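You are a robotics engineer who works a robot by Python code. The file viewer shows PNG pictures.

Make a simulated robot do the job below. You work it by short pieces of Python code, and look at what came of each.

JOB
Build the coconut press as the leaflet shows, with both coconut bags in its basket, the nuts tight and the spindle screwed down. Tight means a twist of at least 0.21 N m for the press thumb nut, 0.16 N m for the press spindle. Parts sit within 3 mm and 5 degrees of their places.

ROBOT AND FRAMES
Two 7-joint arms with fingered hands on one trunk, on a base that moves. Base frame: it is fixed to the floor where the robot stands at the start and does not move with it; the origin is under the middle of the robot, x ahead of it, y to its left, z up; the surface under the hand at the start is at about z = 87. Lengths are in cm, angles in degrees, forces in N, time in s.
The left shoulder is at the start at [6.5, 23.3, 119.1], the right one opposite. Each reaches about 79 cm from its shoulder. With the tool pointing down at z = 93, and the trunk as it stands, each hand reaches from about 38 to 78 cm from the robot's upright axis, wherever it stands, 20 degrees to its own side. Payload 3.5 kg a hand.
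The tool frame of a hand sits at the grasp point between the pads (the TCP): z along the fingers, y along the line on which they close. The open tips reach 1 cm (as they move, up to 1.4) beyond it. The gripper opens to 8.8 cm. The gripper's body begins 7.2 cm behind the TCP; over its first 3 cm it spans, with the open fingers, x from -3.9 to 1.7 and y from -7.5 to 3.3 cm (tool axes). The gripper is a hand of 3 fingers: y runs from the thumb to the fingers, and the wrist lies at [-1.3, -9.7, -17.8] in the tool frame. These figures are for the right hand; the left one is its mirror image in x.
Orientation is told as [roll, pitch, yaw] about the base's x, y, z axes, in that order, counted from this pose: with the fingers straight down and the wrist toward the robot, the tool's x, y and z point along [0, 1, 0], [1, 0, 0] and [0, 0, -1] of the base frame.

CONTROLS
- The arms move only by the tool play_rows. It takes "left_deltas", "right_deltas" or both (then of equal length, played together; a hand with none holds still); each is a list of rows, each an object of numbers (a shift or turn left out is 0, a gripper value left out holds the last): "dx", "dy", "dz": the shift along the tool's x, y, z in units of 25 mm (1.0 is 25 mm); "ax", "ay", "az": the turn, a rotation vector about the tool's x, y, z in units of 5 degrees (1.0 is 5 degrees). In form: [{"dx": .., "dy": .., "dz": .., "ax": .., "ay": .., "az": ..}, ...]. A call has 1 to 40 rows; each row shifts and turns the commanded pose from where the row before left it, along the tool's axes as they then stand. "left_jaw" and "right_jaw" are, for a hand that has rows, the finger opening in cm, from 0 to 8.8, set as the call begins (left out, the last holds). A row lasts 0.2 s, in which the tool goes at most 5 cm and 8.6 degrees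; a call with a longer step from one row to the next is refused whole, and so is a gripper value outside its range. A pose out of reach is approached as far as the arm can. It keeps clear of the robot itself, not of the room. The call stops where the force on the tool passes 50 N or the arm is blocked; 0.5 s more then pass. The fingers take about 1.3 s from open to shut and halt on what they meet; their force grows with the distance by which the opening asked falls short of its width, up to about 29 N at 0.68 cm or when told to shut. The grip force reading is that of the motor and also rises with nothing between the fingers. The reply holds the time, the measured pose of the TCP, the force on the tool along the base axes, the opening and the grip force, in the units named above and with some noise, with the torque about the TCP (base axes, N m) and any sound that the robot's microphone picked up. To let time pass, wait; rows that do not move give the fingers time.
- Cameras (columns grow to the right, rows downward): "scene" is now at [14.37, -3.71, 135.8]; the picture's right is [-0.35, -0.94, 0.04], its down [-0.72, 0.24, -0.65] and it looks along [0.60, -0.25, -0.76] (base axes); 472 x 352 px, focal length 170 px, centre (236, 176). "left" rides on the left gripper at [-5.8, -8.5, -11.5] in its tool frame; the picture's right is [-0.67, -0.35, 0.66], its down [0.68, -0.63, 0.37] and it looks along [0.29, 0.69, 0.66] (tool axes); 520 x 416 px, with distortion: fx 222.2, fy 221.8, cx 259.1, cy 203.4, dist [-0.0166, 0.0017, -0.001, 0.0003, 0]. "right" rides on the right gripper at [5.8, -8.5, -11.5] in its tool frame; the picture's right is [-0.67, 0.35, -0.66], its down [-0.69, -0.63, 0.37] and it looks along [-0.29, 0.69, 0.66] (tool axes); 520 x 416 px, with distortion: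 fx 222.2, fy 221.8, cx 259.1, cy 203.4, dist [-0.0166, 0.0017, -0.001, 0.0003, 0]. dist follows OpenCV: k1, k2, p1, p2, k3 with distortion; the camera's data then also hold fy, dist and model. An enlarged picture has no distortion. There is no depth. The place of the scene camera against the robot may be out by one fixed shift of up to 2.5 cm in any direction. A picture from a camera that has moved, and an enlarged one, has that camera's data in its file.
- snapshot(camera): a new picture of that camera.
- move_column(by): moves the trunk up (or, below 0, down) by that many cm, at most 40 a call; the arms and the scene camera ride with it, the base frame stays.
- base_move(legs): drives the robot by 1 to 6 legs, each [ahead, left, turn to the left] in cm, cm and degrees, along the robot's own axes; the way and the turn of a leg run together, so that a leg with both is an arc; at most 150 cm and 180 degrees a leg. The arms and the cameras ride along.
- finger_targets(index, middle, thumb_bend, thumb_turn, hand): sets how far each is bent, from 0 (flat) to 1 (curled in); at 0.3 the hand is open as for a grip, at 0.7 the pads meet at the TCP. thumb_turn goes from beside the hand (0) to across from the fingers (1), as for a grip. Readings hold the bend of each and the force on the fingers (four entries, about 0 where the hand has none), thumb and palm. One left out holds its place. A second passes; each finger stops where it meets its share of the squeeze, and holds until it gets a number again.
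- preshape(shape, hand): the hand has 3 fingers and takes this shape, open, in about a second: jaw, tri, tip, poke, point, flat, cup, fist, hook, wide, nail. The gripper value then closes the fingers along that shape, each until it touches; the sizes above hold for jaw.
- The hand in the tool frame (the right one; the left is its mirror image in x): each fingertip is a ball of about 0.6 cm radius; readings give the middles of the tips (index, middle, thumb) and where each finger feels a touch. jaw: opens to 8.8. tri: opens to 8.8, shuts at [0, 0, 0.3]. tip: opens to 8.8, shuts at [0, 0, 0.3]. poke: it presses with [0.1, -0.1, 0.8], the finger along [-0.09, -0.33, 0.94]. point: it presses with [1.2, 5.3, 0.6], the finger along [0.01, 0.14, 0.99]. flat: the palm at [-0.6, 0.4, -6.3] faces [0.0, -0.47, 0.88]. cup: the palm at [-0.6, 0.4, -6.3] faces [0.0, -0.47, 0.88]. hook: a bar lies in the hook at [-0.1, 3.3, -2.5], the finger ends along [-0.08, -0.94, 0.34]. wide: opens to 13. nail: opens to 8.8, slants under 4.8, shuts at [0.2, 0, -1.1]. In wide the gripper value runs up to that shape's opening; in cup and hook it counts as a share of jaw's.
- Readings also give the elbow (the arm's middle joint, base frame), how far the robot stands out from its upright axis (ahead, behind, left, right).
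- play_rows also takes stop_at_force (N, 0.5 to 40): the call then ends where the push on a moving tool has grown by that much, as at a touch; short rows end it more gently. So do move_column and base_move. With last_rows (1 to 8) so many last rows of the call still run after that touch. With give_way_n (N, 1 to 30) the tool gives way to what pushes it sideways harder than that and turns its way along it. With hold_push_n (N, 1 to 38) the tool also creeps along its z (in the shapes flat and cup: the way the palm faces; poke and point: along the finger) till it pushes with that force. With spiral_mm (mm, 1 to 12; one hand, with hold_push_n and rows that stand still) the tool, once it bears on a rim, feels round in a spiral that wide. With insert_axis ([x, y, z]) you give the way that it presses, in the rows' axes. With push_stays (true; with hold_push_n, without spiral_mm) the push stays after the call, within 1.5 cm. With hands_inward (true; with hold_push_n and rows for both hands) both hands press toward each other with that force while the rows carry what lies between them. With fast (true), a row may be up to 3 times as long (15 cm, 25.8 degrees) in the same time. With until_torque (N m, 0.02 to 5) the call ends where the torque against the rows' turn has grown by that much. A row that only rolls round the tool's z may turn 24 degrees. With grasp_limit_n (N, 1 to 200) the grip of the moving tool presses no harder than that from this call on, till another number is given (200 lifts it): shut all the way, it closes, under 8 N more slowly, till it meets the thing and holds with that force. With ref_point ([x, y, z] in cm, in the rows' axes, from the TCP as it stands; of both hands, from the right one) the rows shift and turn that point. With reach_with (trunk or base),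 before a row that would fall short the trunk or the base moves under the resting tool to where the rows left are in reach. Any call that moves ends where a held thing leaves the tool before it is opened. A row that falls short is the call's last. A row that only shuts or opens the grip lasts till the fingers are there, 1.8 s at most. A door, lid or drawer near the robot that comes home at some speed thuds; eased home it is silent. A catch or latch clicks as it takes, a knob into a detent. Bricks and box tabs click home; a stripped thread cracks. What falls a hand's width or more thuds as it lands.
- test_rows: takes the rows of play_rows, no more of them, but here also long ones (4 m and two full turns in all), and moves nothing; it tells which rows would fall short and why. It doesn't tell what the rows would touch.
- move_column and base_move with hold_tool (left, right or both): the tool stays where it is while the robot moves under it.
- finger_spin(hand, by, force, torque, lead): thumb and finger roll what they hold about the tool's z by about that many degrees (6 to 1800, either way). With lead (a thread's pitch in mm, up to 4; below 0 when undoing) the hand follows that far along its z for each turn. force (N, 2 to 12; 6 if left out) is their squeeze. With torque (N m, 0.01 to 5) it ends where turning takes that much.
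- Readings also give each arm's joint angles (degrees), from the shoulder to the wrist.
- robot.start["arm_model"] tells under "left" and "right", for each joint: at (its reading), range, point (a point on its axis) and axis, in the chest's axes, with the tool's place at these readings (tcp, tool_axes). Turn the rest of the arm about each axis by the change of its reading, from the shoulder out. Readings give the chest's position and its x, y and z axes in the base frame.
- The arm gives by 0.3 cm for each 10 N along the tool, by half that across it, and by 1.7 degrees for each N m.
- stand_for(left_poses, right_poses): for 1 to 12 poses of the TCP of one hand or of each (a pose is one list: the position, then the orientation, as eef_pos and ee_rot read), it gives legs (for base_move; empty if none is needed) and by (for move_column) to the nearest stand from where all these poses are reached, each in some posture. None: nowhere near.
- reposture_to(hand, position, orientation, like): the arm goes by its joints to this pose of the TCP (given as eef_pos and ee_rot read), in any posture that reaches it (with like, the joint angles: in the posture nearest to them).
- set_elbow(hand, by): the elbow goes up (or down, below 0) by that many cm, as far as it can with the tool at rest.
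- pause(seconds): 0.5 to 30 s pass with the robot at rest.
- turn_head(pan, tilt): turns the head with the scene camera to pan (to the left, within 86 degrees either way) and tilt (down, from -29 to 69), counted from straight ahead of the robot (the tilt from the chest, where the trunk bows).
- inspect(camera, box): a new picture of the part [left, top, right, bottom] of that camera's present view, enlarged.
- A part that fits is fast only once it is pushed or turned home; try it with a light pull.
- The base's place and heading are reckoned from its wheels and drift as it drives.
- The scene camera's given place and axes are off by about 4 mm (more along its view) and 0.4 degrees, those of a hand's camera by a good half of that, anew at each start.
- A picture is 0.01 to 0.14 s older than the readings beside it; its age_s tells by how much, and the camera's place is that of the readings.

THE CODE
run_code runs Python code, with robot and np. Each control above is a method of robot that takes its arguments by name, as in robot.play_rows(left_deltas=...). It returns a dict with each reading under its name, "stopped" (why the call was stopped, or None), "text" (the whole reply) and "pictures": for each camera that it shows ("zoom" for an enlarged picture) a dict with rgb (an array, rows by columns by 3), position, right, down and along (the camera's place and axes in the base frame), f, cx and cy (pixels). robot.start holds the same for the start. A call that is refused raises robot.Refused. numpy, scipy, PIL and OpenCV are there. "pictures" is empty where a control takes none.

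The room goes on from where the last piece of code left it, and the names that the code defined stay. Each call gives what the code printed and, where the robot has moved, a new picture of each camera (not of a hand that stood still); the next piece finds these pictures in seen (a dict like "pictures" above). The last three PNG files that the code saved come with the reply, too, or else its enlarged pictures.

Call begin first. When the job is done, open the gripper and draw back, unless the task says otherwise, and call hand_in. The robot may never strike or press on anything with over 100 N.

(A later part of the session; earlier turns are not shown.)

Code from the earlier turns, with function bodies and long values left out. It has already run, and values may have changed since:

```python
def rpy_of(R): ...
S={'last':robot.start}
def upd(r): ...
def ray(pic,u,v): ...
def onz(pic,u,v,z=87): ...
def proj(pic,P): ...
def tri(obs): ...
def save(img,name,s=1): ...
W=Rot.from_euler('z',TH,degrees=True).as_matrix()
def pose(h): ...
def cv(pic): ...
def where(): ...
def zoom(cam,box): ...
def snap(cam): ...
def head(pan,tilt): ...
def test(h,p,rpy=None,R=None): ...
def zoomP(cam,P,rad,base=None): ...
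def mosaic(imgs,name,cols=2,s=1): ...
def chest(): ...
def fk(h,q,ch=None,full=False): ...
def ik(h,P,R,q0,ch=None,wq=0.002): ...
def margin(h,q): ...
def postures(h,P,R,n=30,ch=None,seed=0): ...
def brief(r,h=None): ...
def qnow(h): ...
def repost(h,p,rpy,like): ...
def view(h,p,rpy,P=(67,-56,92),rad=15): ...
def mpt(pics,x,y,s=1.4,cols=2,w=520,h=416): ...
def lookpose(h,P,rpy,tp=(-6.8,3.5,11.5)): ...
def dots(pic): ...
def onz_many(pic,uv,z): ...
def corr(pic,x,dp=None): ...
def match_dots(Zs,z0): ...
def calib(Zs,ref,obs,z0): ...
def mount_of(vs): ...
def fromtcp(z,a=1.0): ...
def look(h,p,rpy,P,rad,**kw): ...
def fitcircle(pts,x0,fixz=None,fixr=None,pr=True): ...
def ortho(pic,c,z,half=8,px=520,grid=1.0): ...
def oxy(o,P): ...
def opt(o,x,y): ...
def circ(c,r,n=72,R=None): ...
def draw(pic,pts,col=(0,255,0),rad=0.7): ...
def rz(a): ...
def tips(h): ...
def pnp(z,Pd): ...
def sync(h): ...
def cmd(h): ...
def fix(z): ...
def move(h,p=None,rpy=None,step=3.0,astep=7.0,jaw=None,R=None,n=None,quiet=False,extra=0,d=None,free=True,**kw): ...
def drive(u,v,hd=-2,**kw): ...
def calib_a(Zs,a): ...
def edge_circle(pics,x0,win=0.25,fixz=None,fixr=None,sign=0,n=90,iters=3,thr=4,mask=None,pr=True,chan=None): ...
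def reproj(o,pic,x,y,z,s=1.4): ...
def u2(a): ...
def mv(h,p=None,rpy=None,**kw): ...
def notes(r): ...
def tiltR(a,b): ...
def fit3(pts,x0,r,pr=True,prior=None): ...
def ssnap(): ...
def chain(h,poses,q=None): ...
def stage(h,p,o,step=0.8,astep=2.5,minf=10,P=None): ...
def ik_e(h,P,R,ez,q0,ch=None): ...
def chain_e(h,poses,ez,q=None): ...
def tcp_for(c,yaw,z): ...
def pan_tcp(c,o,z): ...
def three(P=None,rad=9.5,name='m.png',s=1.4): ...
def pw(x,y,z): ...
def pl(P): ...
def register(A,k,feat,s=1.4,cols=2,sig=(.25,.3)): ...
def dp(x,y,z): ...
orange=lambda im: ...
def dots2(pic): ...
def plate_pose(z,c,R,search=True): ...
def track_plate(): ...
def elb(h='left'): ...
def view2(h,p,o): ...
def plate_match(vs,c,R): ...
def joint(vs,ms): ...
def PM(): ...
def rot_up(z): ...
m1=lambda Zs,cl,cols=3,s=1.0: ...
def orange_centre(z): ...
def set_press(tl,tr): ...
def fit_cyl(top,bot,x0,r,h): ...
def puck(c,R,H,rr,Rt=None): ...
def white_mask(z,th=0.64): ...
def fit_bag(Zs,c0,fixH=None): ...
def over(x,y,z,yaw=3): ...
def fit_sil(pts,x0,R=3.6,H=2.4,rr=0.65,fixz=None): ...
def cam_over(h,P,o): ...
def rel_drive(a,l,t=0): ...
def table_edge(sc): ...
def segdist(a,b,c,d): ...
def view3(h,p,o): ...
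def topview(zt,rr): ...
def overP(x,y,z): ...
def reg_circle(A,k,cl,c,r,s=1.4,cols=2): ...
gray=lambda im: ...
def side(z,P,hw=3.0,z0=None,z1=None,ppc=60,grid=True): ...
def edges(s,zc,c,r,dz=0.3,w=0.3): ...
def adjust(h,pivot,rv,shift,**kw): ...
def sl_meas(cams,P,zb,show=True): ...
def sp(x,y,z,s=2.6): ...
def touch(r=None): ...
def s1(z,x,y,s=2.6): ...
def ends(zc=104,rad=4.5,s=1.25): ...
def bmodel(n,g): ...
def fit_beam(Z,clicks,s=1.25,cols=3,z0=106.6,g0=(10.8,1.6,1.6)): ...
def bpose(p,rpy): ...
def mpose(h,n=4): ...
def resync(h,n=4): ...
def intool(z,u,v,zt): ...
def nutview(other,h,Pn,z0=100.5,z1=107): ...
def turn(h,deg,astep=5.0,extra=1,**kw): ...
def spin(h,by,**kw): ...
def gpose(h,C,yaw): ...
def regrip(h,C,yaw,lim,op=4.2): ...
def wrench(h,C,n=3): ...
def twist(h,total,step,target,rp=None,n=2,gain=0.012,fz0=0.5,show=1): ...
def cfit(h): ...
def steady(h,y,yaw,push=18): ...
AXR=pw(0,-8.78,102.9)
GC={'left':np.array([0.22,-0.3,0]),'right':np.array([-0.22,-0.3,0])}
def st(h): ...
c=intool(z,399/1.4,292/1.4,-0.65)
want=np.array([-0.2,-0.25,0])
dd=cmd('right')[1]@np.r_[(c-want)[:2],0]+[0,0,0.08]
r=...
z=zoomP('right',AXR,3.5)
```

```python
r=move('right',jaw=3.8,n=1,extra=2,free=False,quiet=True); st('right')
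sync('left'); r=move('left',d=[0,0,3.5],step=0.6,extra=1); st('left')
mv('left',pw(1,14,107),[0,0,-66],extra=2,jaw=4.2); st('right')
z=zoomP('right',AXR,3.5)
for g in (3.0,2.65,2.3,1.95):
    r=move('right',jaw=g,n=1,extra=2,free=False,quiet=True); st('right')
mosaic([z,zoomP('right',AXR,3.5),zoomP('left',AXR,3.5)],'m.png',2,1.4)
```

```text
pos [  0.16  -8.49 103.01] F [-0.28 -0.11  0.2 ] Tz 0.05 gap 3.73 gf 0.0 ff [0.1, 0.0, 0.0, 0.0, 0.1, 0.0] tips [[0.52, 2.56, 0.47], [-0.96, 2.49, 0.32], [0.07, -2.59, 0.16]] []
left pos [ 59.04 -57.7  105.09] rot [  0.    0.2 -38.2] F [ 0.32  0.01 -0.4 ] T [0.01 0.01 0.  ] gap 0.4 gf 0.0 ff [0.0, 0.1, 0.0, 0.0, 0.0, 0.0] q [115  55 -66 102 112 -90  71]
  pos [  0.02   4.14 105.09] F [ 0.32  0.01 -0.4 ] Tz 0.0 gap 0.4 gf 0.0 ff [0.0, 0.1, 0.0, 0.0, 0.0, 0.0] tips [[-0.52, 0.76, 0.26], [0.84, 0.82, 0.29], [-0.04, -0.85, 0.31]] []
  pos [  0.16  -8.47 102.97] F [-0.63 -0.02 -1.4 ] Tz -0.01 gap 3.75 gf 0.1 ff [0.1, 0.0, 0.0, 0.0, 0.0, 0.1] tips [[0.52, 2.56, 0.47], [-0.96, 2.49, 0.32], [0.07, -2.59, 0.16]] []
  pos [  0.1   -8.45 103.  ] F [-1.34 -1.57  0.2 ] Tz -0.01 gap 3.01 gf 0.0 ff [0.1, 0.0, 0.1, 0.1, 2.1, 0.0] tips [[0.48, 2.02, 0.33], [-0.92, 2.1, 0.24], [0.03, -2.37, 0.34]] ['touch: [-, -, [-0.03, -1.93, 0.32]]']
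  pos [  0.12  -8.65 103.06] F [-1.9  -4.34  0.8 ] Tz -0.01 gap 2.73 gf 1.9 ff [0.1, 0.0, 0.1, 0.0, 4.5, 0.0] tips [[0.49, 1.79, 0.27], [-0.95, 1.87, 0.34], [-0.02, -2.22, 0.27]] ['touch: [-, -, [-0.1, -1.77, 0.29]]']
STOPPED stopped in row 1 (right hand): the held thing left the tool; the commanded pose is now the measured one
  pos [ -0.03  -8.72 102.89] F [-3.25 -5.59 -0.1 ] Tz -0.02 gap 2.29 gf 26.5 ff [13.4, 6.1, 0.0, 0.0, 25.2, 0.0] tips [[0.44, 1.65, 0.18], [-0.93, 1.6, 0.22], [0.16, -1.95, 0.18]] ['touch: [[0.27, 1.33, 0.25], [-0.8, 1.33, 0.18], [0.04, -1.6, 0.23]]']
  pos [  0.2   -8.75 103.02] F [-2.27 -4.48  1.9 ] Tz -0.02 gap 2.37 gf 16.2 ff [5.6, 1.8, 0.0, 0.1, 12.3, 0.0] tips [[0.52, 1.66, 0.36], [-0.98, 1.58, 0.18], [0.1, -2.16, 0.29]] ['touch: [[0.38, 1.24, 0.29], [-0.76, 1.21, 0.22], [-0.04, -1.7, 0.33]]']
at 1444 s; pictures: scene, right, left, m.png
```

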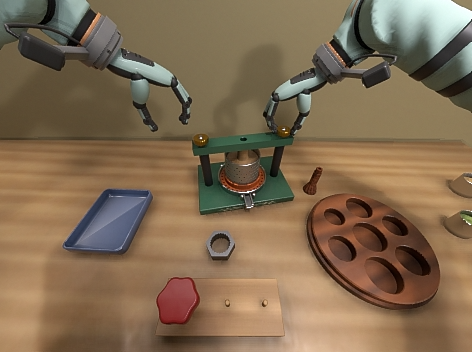

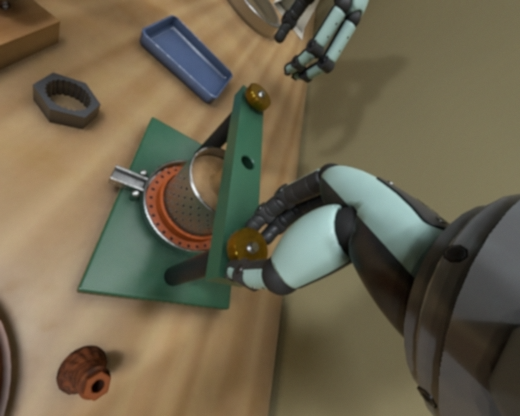

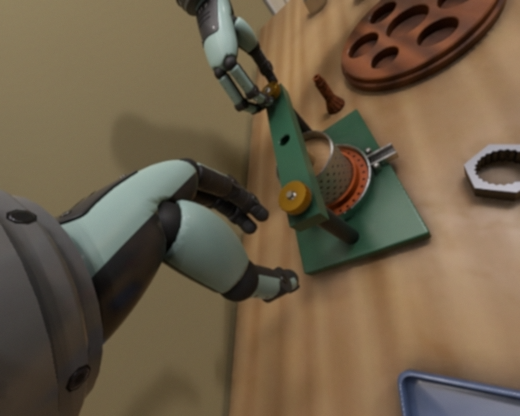

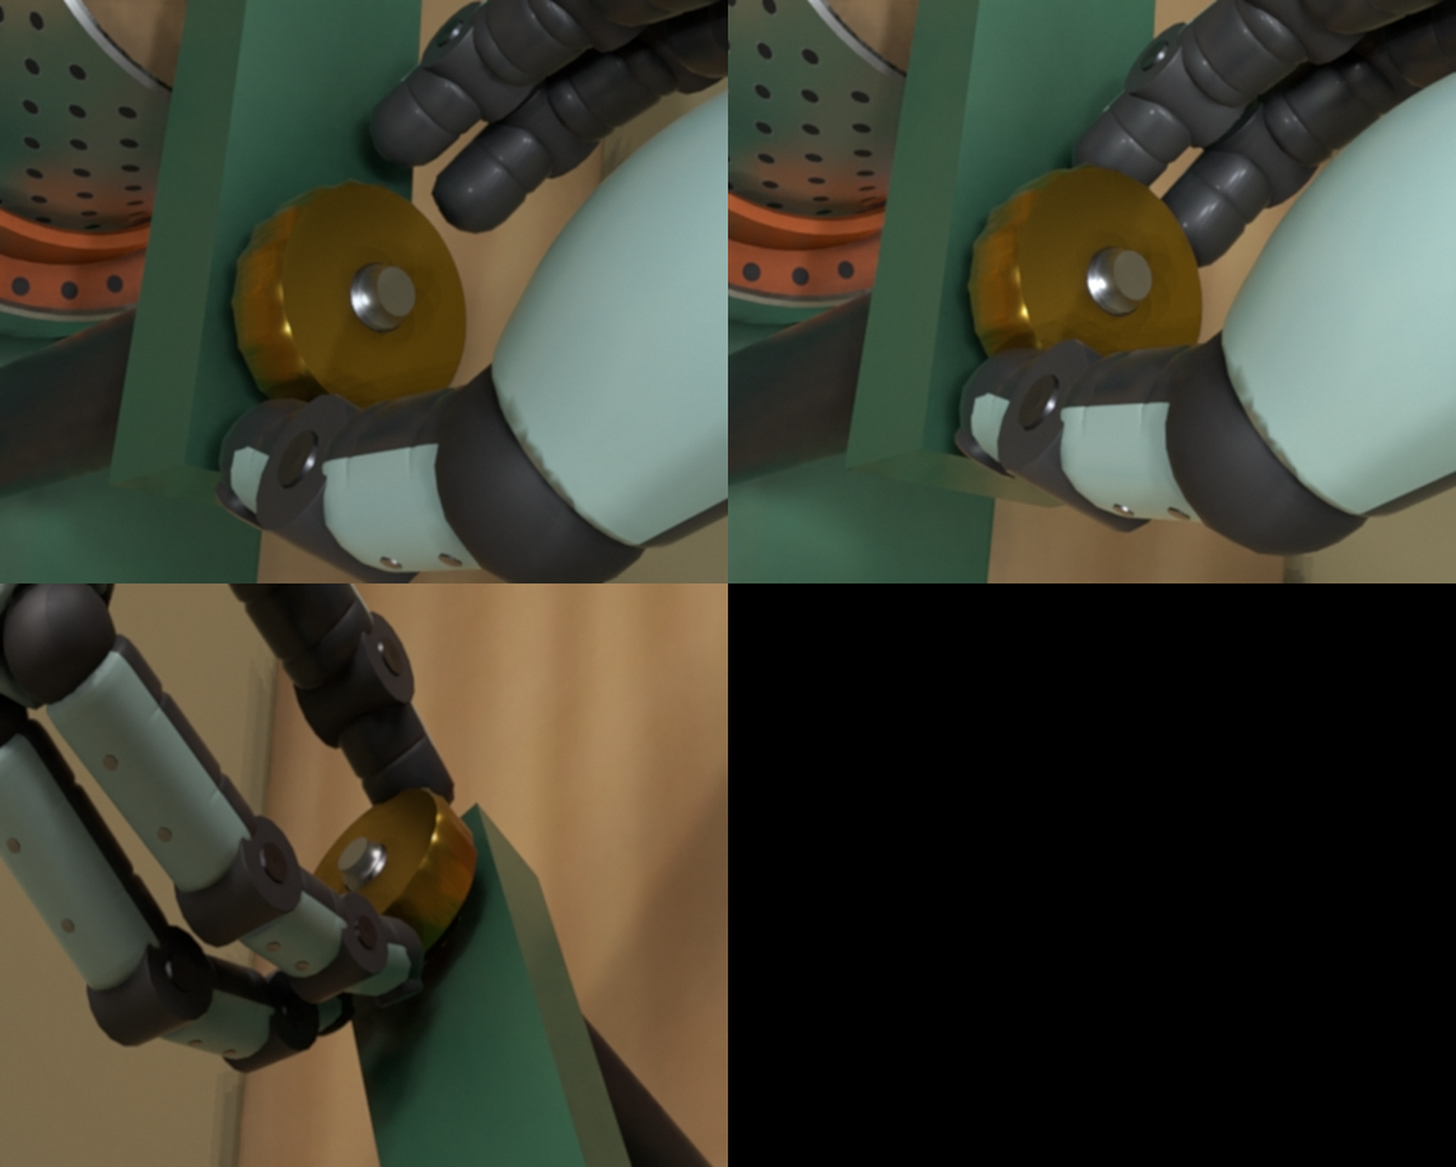

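```python
def twist(h,total,step,target,n=2,gy=0.02,rp=None,fmax=8.0,r0=1.5,show=1):
    done=0; hist=[]; F,T=wrench(h,None,1); c0=cfit(h); k=0
    rp=[float(x) for x in (GC[h] if rp is None else rp)]
    while done<total:
        R=pose(h)[1]; f=R.T@F; dy=float(np.clip(f[1]*gy,-0.08,0.08))/2.5/2; dz=float(np.clip(f[2]*0.01,-0.03,0.03))/2.5/2
        r=upd(robot.play_rows(**{h+'_deltas':[{'az':step/10,'dy':dy,'dz':dz}]*2},ref_point=rp)); notes(r); done+=step; k+=1
        if r['stopped'] or 'out of reach' in r['text']: break
        F,T=wrench(h,None,n); r=S['last']; hist.append(T[2]); f=pose(h)[1].T@F
        try: c=cfit(h)
        except Exception: c=np.array([9,9.])
        ff=r[h+'_finger forces']
        if k%show==0 or T[2]>=target: print(round(done,1),'yaw',round(rpy_of(pose(h)[1])[2],1),'z',round(pose(h)[0][2],2),'Tz',round(T[2],3),'f',np.round(f,1),'ff',ff[:2],ff[4],'gap',r[h+'_finger_gap'],'c',c,'tipx',[t[0] for t in r[h+'_fingertips']],'ch',r['chest position'][2])
        if T[2]>=target: break
        if np.linalg.norm(f[:2])>fmax or abs(c[0]-c0[0])>0.4: print('ABORT drift'); break
    sync(h); return hist
sync('right')
r=move('right',d=pose('right')[1]@np.array([0,-0.1,0]),n=1,extra=2,free=False,quiet=True); st('right')
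GC['right']=np.array([-0.2,-0.25,0])
hist=twist('right',45,3,0.27); st('right')
mosaic([zoomP('right',AXR,3.5),zoomP('left',AXR,3.5)],'m.png',2,1.4)
```

```text
pos [ -0.    -8.78 102.95] F [-3.14 -3.31  1.4 ] Tz -0.04 gap 2.28 gf 13.0 ff [7.3, 3.8, 0.0, 0.0, 14.1, 0.0] tips [[0.52, 1.66, 0.36], [-0.88, 1.57, 0.17], [0.06, -2.01, 0.33]] ['touch: [[0.35, 1.35, 0.32], [-0.8, 1.32, 0.17], [-0.09, -1.57, 0.25]]']
3 yaw 67.2 z 102.95 Tz 0.043 f [ 1.1 -2.7 -1.4] ff [9.0, 3.8] 14.9 gap 2.31 c [-0.24 -0.08] tipx [0.52, -0.89, -0.02] ch 105.18
6 yaw 64.2 z 102.96 Tz 0.119 f [ 3.7 -2.4  0.1] ff [10.9, 3.5] 15.0 gap 2.33 c [-0.22 -0.12] tipx [0.52, -0.94, -0.06] ch 105.07
9 yaw 61.2 z 102.92 Tz 0.141 f [ 2.5 -2.1 -0.4] ff [11.7, 4.5] 15.0 gap 2.36 c [-0.02 -0.05] tipx [0.52, -0.92, 0.01] ch 105.07
12 yaw 58.3 z 102.92 Tz 0.221 f [ 3.3 -1.6 -0.9] ff [11.8, 4.4] 15.1 gap 2.35 c [-0.01 -0.1 ] tipx [0.52, -0.92, 0.01] ch 105.07
15 yaw 55.4 z 102.94 Tz 0.228 f [ 4.2 -1.4  0. ] ff [11.7, 4.6] 14.1 gap 2.32 c [-0.03 -0.  ] tipx [0.58, -0.92, 0.01] ch 105.07
18 yaw 52.4 z 102.92 Tz 0.233 f [ 4.6 -0.7 -0.4] ff [12.2, 4.5] 14.3 gap 2.32 c [-0.08 -0.1 ] tipx [0.58, -0.92, 0.01] ch 105.07
21 yaw 49.5 z 102.93 Tz 0.212 f [ 2.8  0.  -0. ] ff [12.2, 5.1] 14.1 gap 2.32 c [-0.26  0.01] tipx [0.58, -0.92, 0.07] ch 105.24
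24 yaw 46.6 z 102.92 Tz 0.235 f [4.3 0.2 0.1] ff [12.8, 4.9] 14.1 gap 2.32 c [-0.21  0.01] tipx [0.58, -0.92, 0.07] ch 105.25
27 yaw 43.6 z 102.93 Tz 0.236 f [ 3.3 -1.3  0.8] ff [13.0, 5.4] 15.8 gap 2.29 c [ 0.05 -0.08] tipx [0.59, -0.92, 0.11] ch 105.24
30 yaw 40.2 z 103.01 Tz 0.067 f [ 7.9  1.3 -0. ] ff [10.6, 7.8] 14.7 gap 2.32 c [-0.37 -0.09] tipx [0.38, -0.92, 0.5] ch 105.32
ABORT drift
  pos [ -0.02  -8.71 103.01] F [-4.22  6.43  0.  ] Tz 0.05 gap 2.32 gf 15.3 ff [10.6, 7.8, 0.1, 0.1, 14.7, 0.0] tips [[0.38, 1.5, 0.25], [-0.92, 1.68, 0.22], [0.5, -1.71, 0.2]] ['touch: [[0.27, 1.27, 0.19], [-0.83, 1.32, 0.24], [0.39, -1.37, 0.19]]']
at 1460 s; pictures: scene, right, m.png
```

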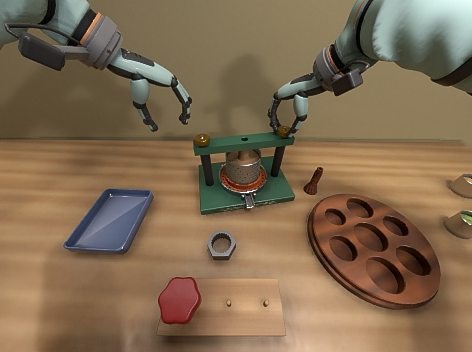

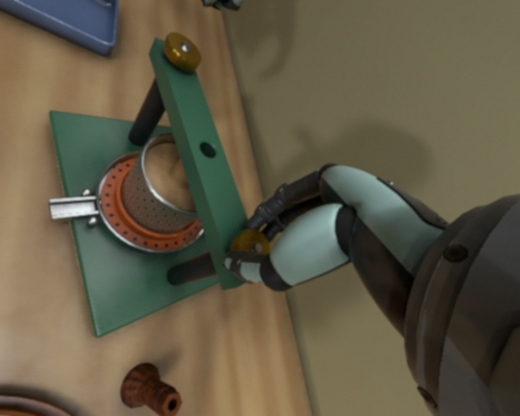

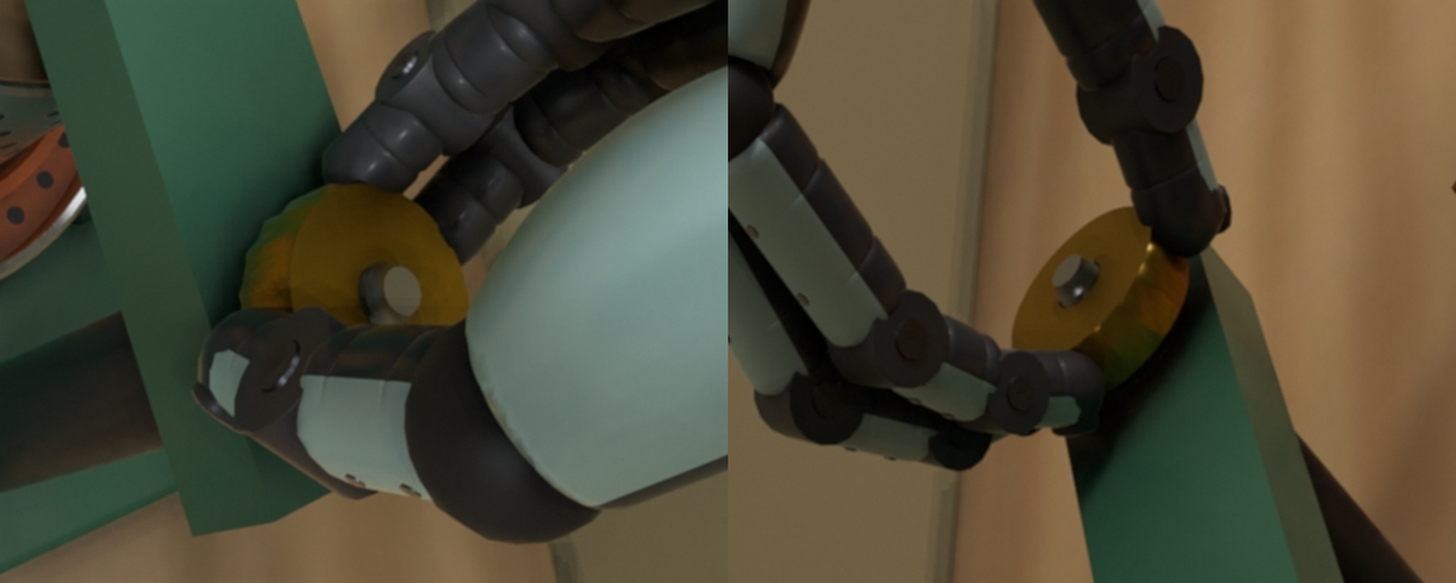

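```python
r=move('right',jaw=3.9,n=1,extra=3,free=False,quiet=True); resync('right',1)
r=move('right',gpose('right',pw(0,-8.9,102.92),68),[0,0,68],astep=4,stop_at_force=4,extra=3); st('right')
z=zoomP('right',AXR,3.5); mosaic([z],'m.png',1,1.4)
```

```text
right pos [ 60.07 -70.56 102.94] rot [ 0.3  0.  68.1] F [ 0.14 -0.37  0.8 ] T [-0.03 -0.    0.02] gap 3.88 gf 0.1 ff [0.0, 0.0, 0.0, 0.0, 0.1, 0.1] q [101  59 -54  87 137 -90   6]
  pos [  0.06  -8.76 102.94] F [ 0.14 -0.37  0.8 ] Tz 0.02 gap 3.88 gf 0.1 ff [0.0, 0.0, 0.0, 0.0, 0.1, 0.1] tips [[0.49, 2.54, 0.29], [-0.92, 2.52, 0.33], [-0.06, -2.65, 0.32]] []
at 1466 s; pictures: scene, right, m.png
```

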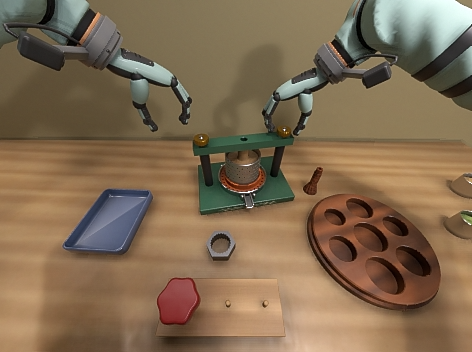

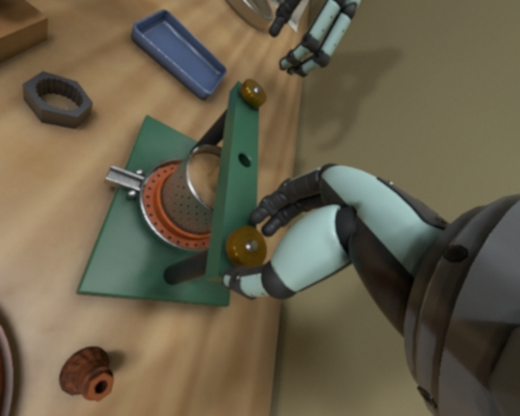

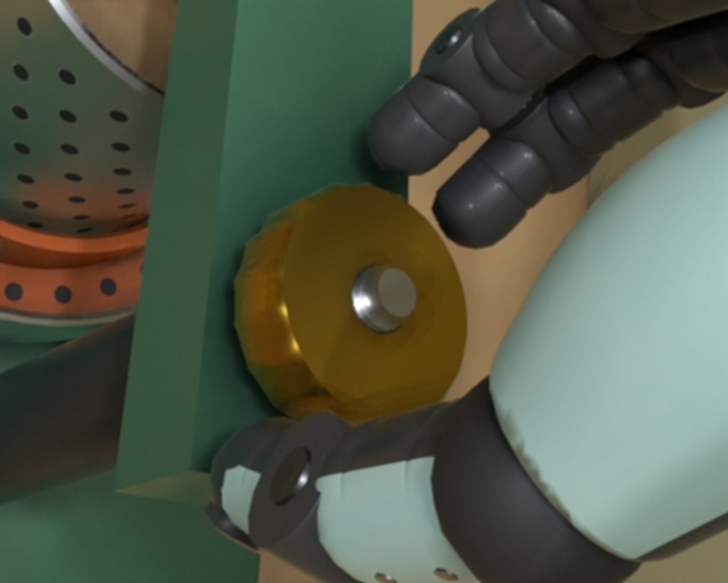

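```python
c=intool(z,397/1.4,291/1.4,-0.42); print(c)
GC['right']=np.array([-0.12,-0.05,0]); dd=cmd('right')[1]@np.r_[(c-GC['right'])[:2],0]; print(dd)
r=move('right',d=dd,n=1,extra=2,free=False,quiet=True)
r=move('right',jaw=1.75,n=1,extra=4,free=False,quiet=True); st('right')
assert S['last']['right_finger_gap']>2.0
shots=[zoom('right',[215,215,295,279])]
for k in range(4):
    hist=twist('right',6,3,0.285)
    shots.append(zoom('right',[215,215,295,279]))
    if not hist or hist[-1]>=0.285 or len(hist)<2: break
st('right')
mosaic(shots,'m.png',3,1.2)
```

```text
[ 0.04 -0.03 -0.42]
[-0.14  0.08  0.  ]
  pos [ -0.16  -8.74 102.8 ] F [-2.37 -1.1  -1.  ] Tz -0.11 gap 2.15 gf 16.3 ff [9.0, 5.7, 0.0, 0.0, 19.0, 0.0] tips [[0.49, 1.76, 0.3], [-0.9, 1.58, 0.29], [0.22, -1.9, 0.25]] ['touch: [[0.35, 1.28, 0.3], [-0.77, 1.27, 0.24], [0.0, -1.54, 0.18]]']
3 yaw 64.8 z 102.92 Tz -0.045 f [ 4.  -2.3  0.2] ff [10.6, 7.4] 17.6 gap 2.21 c [-0.4  -0.06] tipx [0.5, -0.87, 0.05] ch 105.2
6 yaw 62.2 z 102.92 Tz -0.007 f [ 4.4 -0.9 -0.2] ff [8.4, 6.3] 14.8 gap 2.14 c [-0.38  0.  ] tipx [0.51, -0.87, 0.01] ch 105.2
3 yaw 59.1 z 102.91 Tz 0.084 f [ 5.7 -1.  -0.3] ff [9.9, 6.1] 15.4 gap 2.14 c [-0.22  0.01] tipx [0.62, -0.87, 0.04] ch 105.2
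6 yaw 56.5 z 102.92 Tz 0.146 f [ 4.3  1.  -1.3] ff [9.2, 7.0] 13.1 gap 2.1 c [-0.27 -0.01] tipx [0.5, -0.87, -0.03] ch 105.2
3 yaw 53.5 z 102.96 Tz 0.207 f [ 5.2  0.9 -0.4] ff [8.5, 7.0] 12.7 gap 2.1 c [-0.22 -0.  ] tipx [0.5, -0.9, -0.03] ch 105.2
6 yaw 50.6 z 102.95 Tz 0.229 f [ 7.2 -0.5  0. ] ff [10.6, 7.0] 15.6 gap 2.15 c [-0.35 -0.04] tipx [0.55, -1.05, -0.02] ch 105.2
3 yaw 47.7 z 102.89 Tz 0.234 f [ 7.3 -0.7 -0.3] ff [9.9, 7.1] 14.7 gap 2.1 c [-0.34 -0.05] tipx [0.44, -0.86, 0.0] ch 105.2
6 yaw 44.5 z 102.89 Tz 0.267 f [4.7 0.3 0. ] ff [9.4, 8.3] 14.6 gap 2.11 c [-0.44 -0.03] tipx [0.44, -0.86, 0.0] ch 105.21
  pos [ -0.17  -8.52 102.89] F [-3.02  2.93  0.1 ] Tz 0.28 gap 2.11 gf 15.8 ff [9.4, 8.3, 0.0, 0.1, 14.6, 0.1] tips [[0.44, 1.58, 0.35], [-0.86, 1.85, 0.26], [0.0, -1.92, 0.24]] ['touch: [[0.29, 1.27, 0.29], [-0.79, 1.48, 0.29], [-0.01, -1.52, 0.22]]']
at 1482 s; pictures: scene, right, m.png
```

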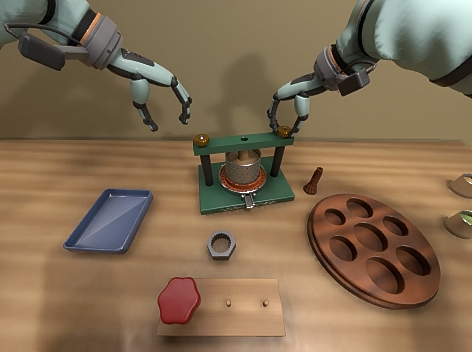

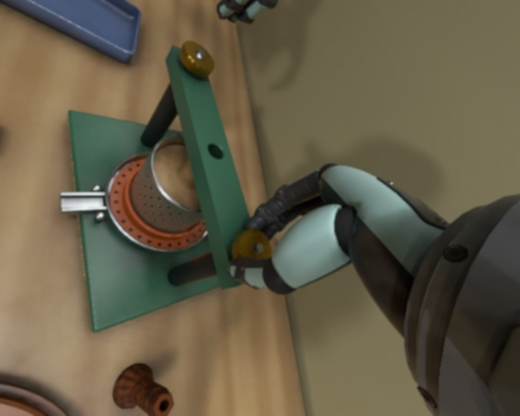

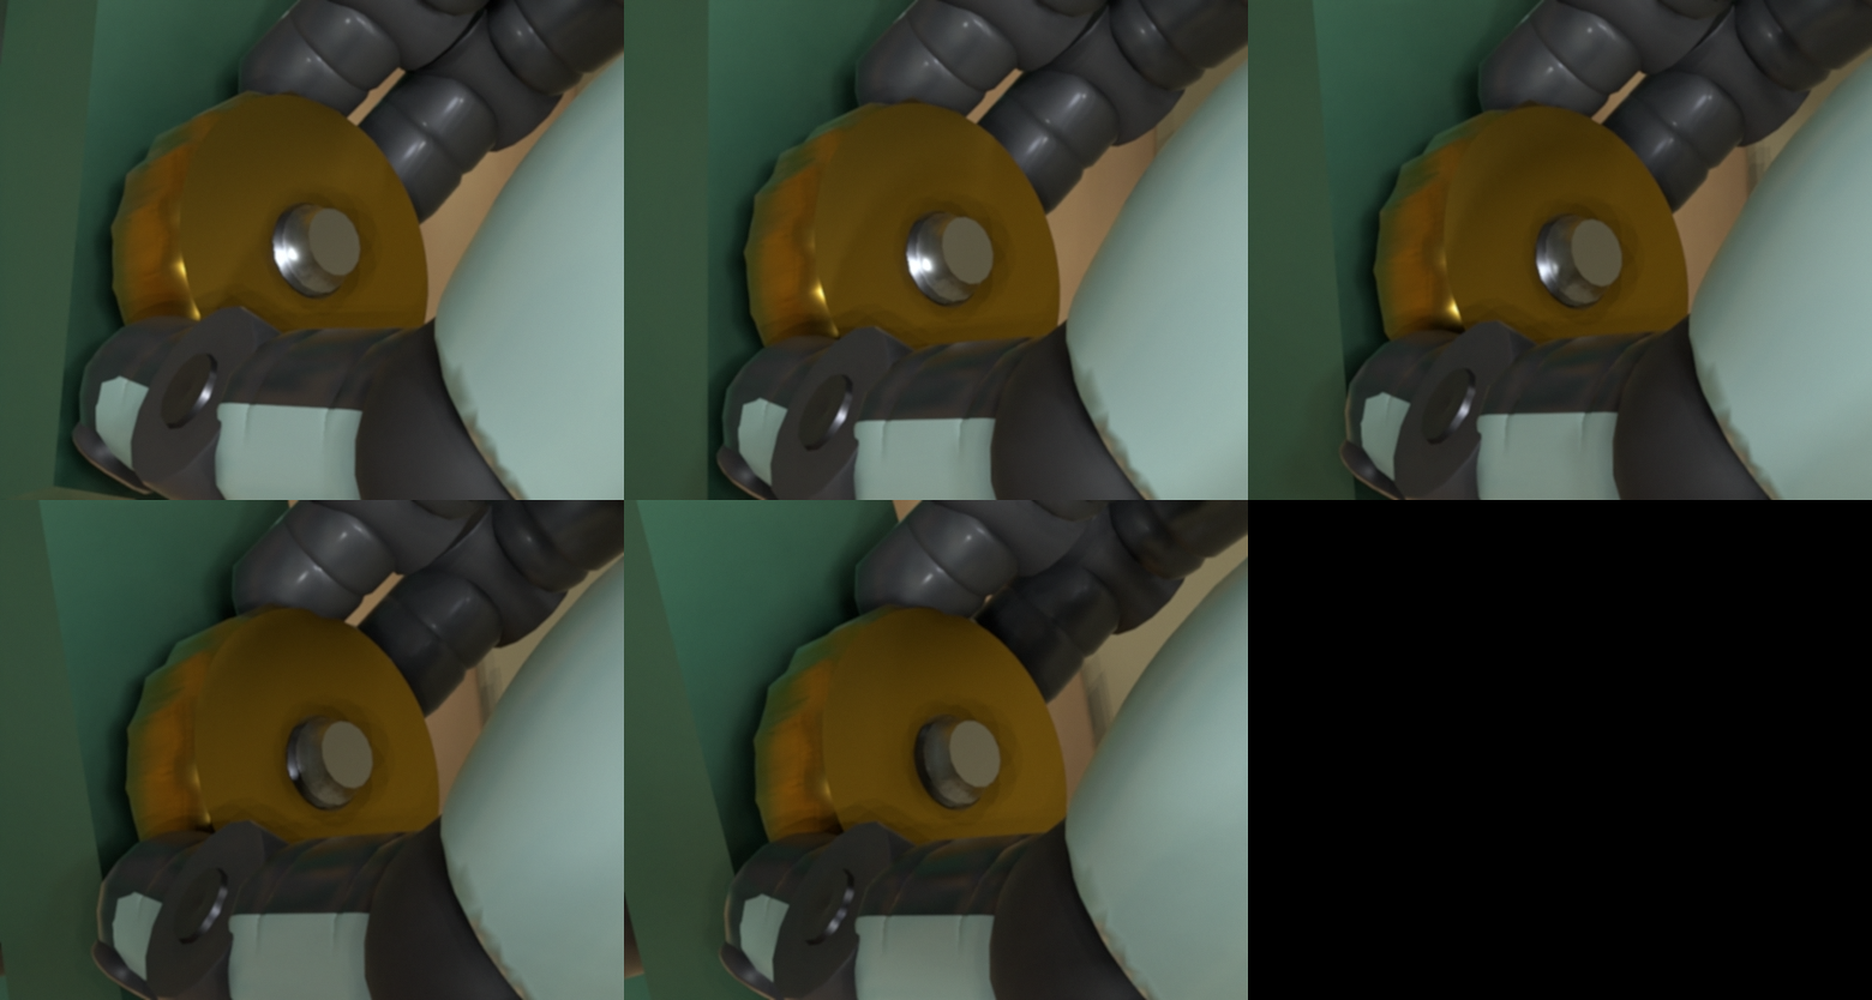

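```python
GC['right']=np.array([-0.3,-0.03,0])
print('held',wrench('right',None,6))
r=move('right',jaw=3.9,n=1,extra=3,free=False,quiet=True); sync('right')
print('free',wrench('right',None,6))
r=move('right',d=[0,0,3.5],step=0.7,stop_at_force=5,quiet=True); assert not r['stopped']
mv('right',pw(1,-15,107),[0,0,68],extra=1)
A=three(pw(0,0,100),12.5)
```

```text
held (array([-5.63,  6.77, -0.4 ]), array([0.01, 0.01, 0.03]))
free (array([ 0.16, -0.15, -0.18]), array([ 0.01,  0.  , -0.  ]))
at 1493 s; pictures: scene, right, m.png
```

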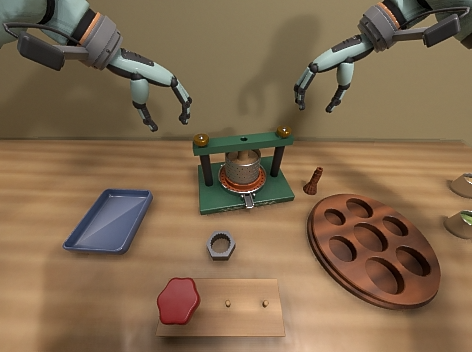

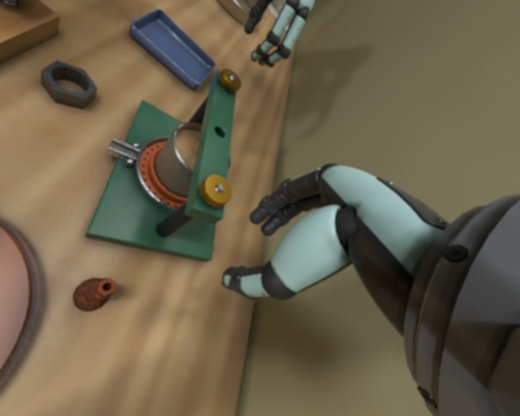

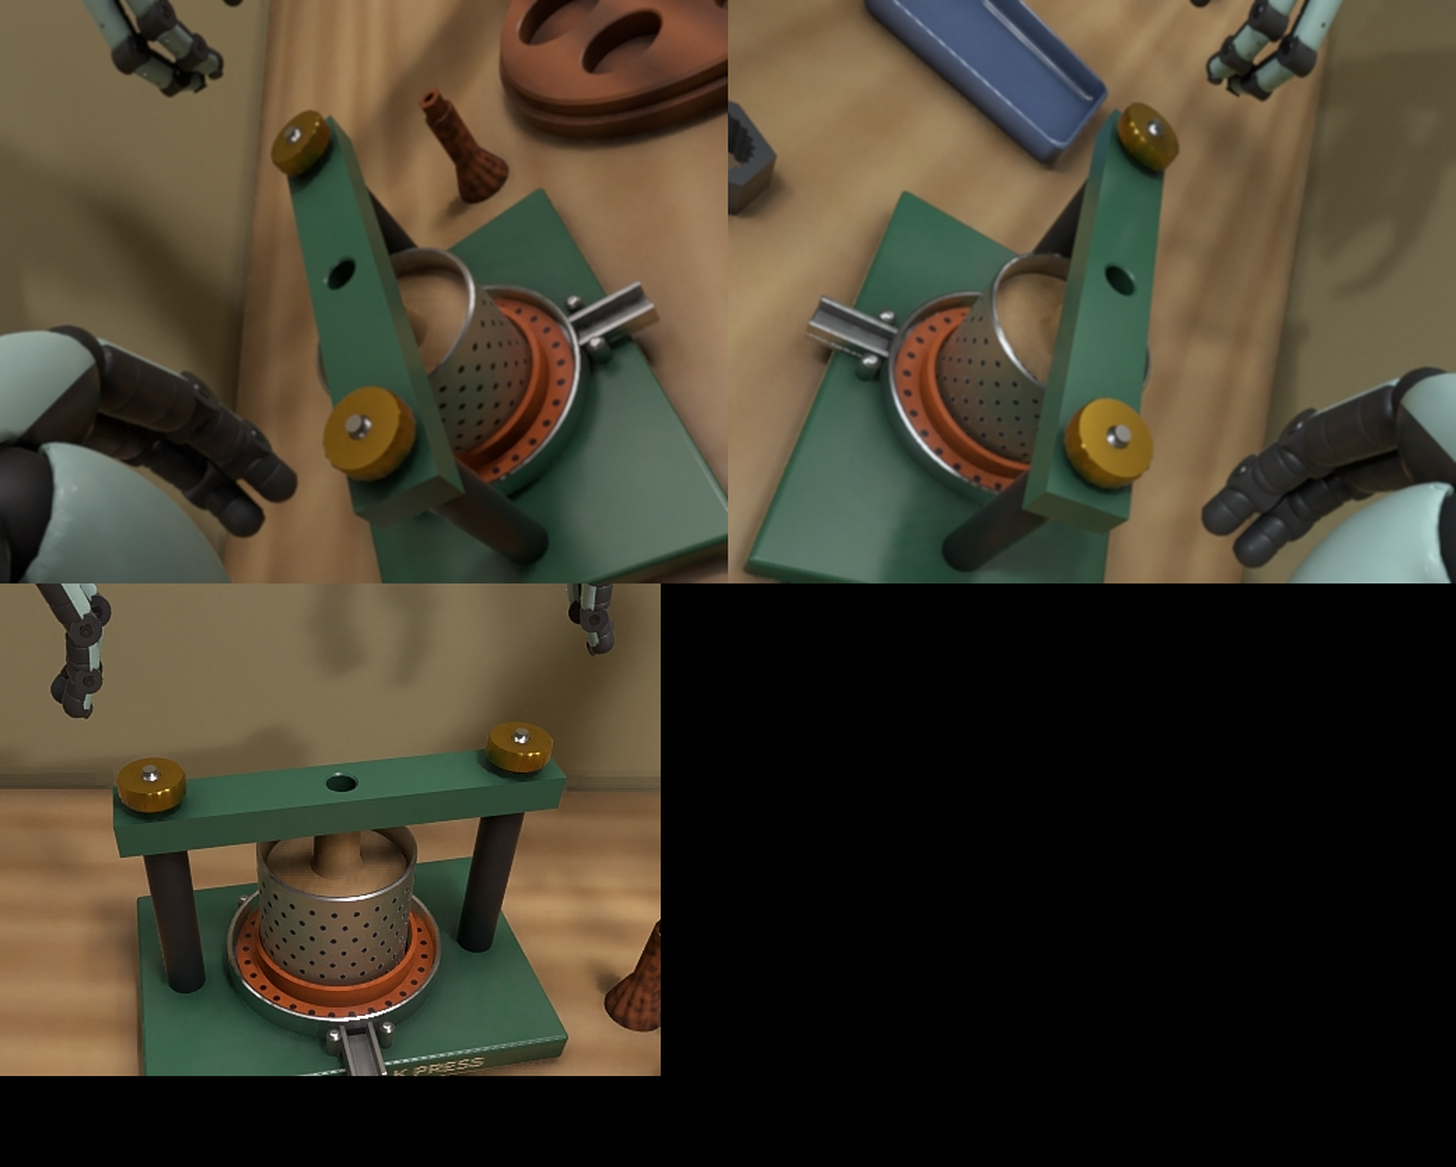

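```python
TL=[mpt(A,*q) for q in ((353,425),(1156,126),(150,770))]; TR=[mpt(A,*q) for q in ((292,133),(1123,435),(521,733))]
for T in (TL,TR): print(pl(tri(T[:2])[0]),[pl(onz(*t,z=103.35)) for t in T])
set_press([onz(*t,z=103.35) for t in TL[:2]],[onz(*t,z=103.35) for t in TR[:2]])
mv('left',pw(-2,30,108),[0,0,-62],extra=1); elb('left')
AXL=pw(0,8.78,102.92)
chain('right',[(pw(0,0,107.5),[0,0,68]),(AXL+[0,0,4],[0,0,68]),(AXL,[0,0,68]),(AXL,[0,0,40])])
GC['right']=np.array([-0.08,-0.05,0])
mv('right',pw(0,0,107.5),[0,0,68]); mv('right',gpose('right',AXL+[0,0,3],68),[0,0,68],step=2,extra=1)
r=move('right',gpose('right',AXL,68),[0,0,68],step=0.4,stop_at_force=4,extra=3); st('right')
z=zoomP('right',AXL,3.5); mosaic([z],'m.png',1,1.4)
```

```text
[  0.1    8.75 103.23] [array([  0.18,   8.8 , 103.35]), array([ -0.11,   8.42, 103.35]), array([ -0.24,   8.65, 103.35])]
[  0.12  -8.79 103.22] [array([  0.04,  -8.51, 103.35]), array([  0.07,  -8.88, 103.35]), array([ -0.15,  -8.89, 103.35])]
press [ 59.39 -61.87] 4.51 half 8.654
elbow [ 30.52  -6.39 114.15] [ 89.  98. -42. 107. 149. -90.  11.]
[ 59.39 -61.87 107.5 ] [0, 0, 68] [111.  48. -57.  82. 135. -91.  15.] 0.0 29 elb [ 40. -91. 114.] wr [ 57. -71. 125.]
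[ 58.7  -53.11 106.92] [0, 0, 68] [115.  37. -60.  78. 129. -86.  21.] 0.0 35 elb [ 42. -85. 115.] wr [ 56. -63. 125.]
[ 58.7  -53.11 102.92] [0, 0, 68] [111.  37. -61.  82. 124. -82.  20.] 0.0 40 elb [ 42. -86. 112.] wr [ 56. -63. 121.]
[ 58.7  -53.11 102.92] [0, 0, 40] [117.  40. -69.  91. 109. -80.  58.] 0.0 53 elb [ 41. -86. 116.] wr [ 52. -60. 121.]
right pos [ 58.8  -53.06 102.79] rot [-0.2  0.3 68.3] F [ 0.   0.  -0.1] T [ 0.04 -0.01 -0.01] gap 3.83 gf 0.1 ff [0.0, 0.0, 0.1, 0.1, 0.1, 0.1] q [111  37 -61  82 123 -82  21]
  pos [  0.1    8.83 102.79] F [ 0.   0.  -0.1] Tz -0.01 gap 3.83 gf 0.1 ff [0.0, 0.0, 0.1, 0.1, 0.1, 0.1] tips [[0.52, 2.54, 0.3], [-0.88, 2.66, 0.46], [-0.03, -2.55, 0.35]] []
at 1502 s; pictures: scene, right, left, m.png
```

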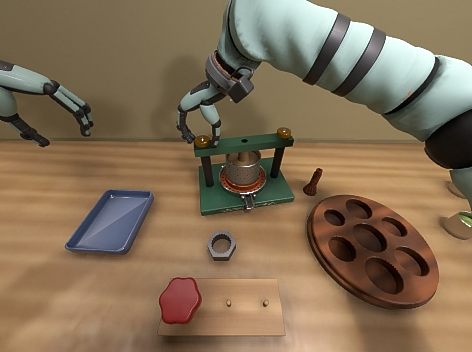

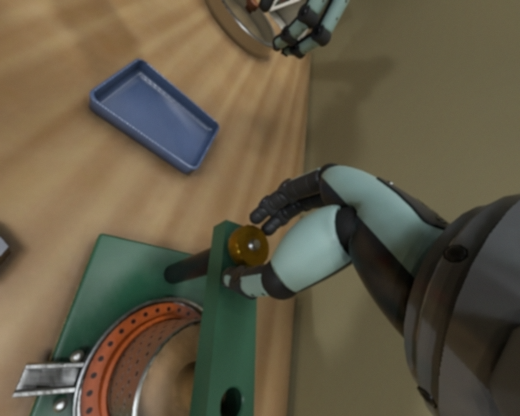

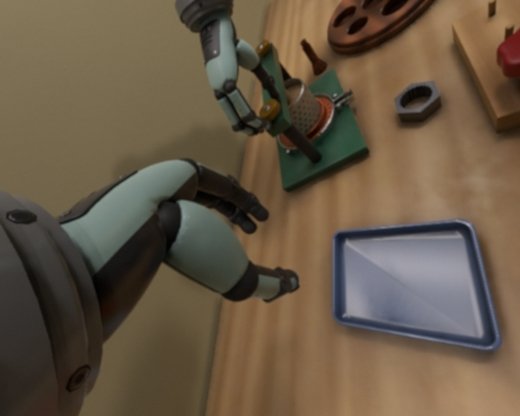

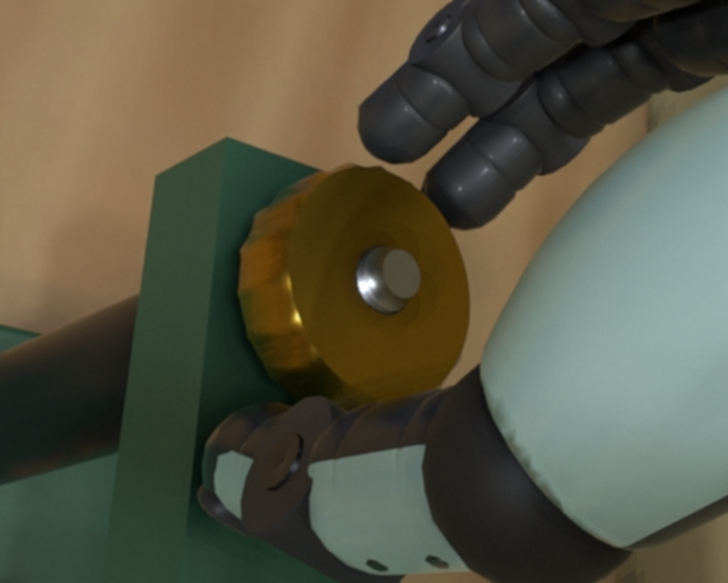

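```python
c=intool(z,401/1.4,272/1.4,-0.5); print(c)
want=np.array([-0.02,-0.05,0]); dd=cmd('right')[1]@np.r_[(c-want)[:2],0]+[0,0,0.05]; print(dd)
r=move('right',d=dd,n=1,extra=2,free=False,quiet=True)
r=move('right',jaw=1.75,n=1,extra=4,free=False,quiet=True); st('right')
assert S['last']['right_finger_gap']>2.0
GC['right']=np.array([-0.12,-0.05,0])
def stroke(h,nseg,target,box=[215,215,295,279],**kw):
    shots=[zoom(h,box)]; H=[]
    for k in range(nseg):
        hist=twist(h,6,3,target,**kw); H+=hist
        shots.append(zoom(h,box))
        if not hist or hist[-1]>=target or len(hist)<2 or (max(H)>0.12 and hist[-1]<max(H)-0.08): break
    st(h); mosaic(shots,'m.png',3,1.2); return H
H=stroke('right',5,0.28)
r=move('right',jaw=3.9,n=1,extra=3,free=False,quiet=True); sync('right'); st('right')
```

```text
[-0.05  0.11 -0.5 ]
[0.08 0.14 0.05]
  pos [  0.14   8.92 102.85] F [ 0.27 -1.29  0.4 ] Tz -0.05 gap 2.12 gf 15.4 ff [7.3, 3.4, 0.0, 0.0, 11.9, 0.0] tips [[0.53, 1.71, 0.31], [-0.95, 1.47, 0.28], [0.02, -2.06, 0.26]] ['touch: [[0.47, 1.31, 0.33], [-0.8, 1.1, 0.29], [-0.03, -1.61, 0.17]]']
3 yaw 64.9 z 102.75 Tz 0.009 f [ 0.7 -2.9 -0.3] ff [9.3, 3.9] 15.6 gap 2.1 c [ 0.07 -0.19] tipx [0.47, -0.95, -0.12] ch 105.52
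6 yaw 62.4 z 102.87 Tz 0.081 f [-0.6 -1.2 -0.1] ff [10.1, 4.4] 15.8 gap 2.09 c [-0.03 -0.08] tipx [0.47, -0.95, -0.12] ch 105.52
3 yaw 59.3 z 102.85 Tz 0.16 f [-0.4 -0.2 -1.5] ff [10.1, 3.6] 15.4 gap 2.09 c [ 0.08 -0.15] tipx [0.58, -0.95, -0.12] ch 105.52
6 yaw 56.5 z 102.89 Tz 0.183 f [-1.4  0.8 -0.4] ff [10.4, 3.8] 15.0 gap 2.09 c [ 0.01 -0.16] tipx [0.58, -0.95, -0.12] ch 105.52
3 yaw 53.1 z 102.87 Tz 0.068 f [ 3.7 -1.   0.3] ff [10.6, 5.1] 15.0 gap 2.13 c [-0.25 -0.24] tipx [0.41, -0.89, 0.4] ch 105.6
6 yaw 50.2 z 102.85 Tz 0.03 f [ 6.9 -1.3  0.3] ff [9.3, 6.2] 16.5 gap 2.14 c [-0.29 -0.08] tipx [0.48, -0.85, 0.14] ch 105.6
  pos [ -0.11   8.95 102.85] F [-6.01  4.37 -0.1 ] Tz 0.01 gap 2.14 gf 16.0 ff [9.3, 6.2, 0.1, 0.0, 16.5, 0.0] tips [[0.48, 1.51, 0.31], [-0.85, 1.65, 0.41], [0.14, -2.07, 0.22]] ['touch: [[0.48, 1.21, 0.29], [-0.95, 1.29, 0.43], [0.02, -1.58, 0.16]]']
  pos [ -0.11   9.15 102.86] F [0.27 0.42 0.1 ] Tz -0.02 gap 3.86 gf 0.2 ff [0.0, 0.0, 0.0, 0.0, 0.0, 0.0] tips [[0.48, 2.5, 0.19], [-0.95, 2.6, 0.42], [-0.02, -2.65, 0.31]] []
at 1519 s; pictures: scene, right, m.png
```

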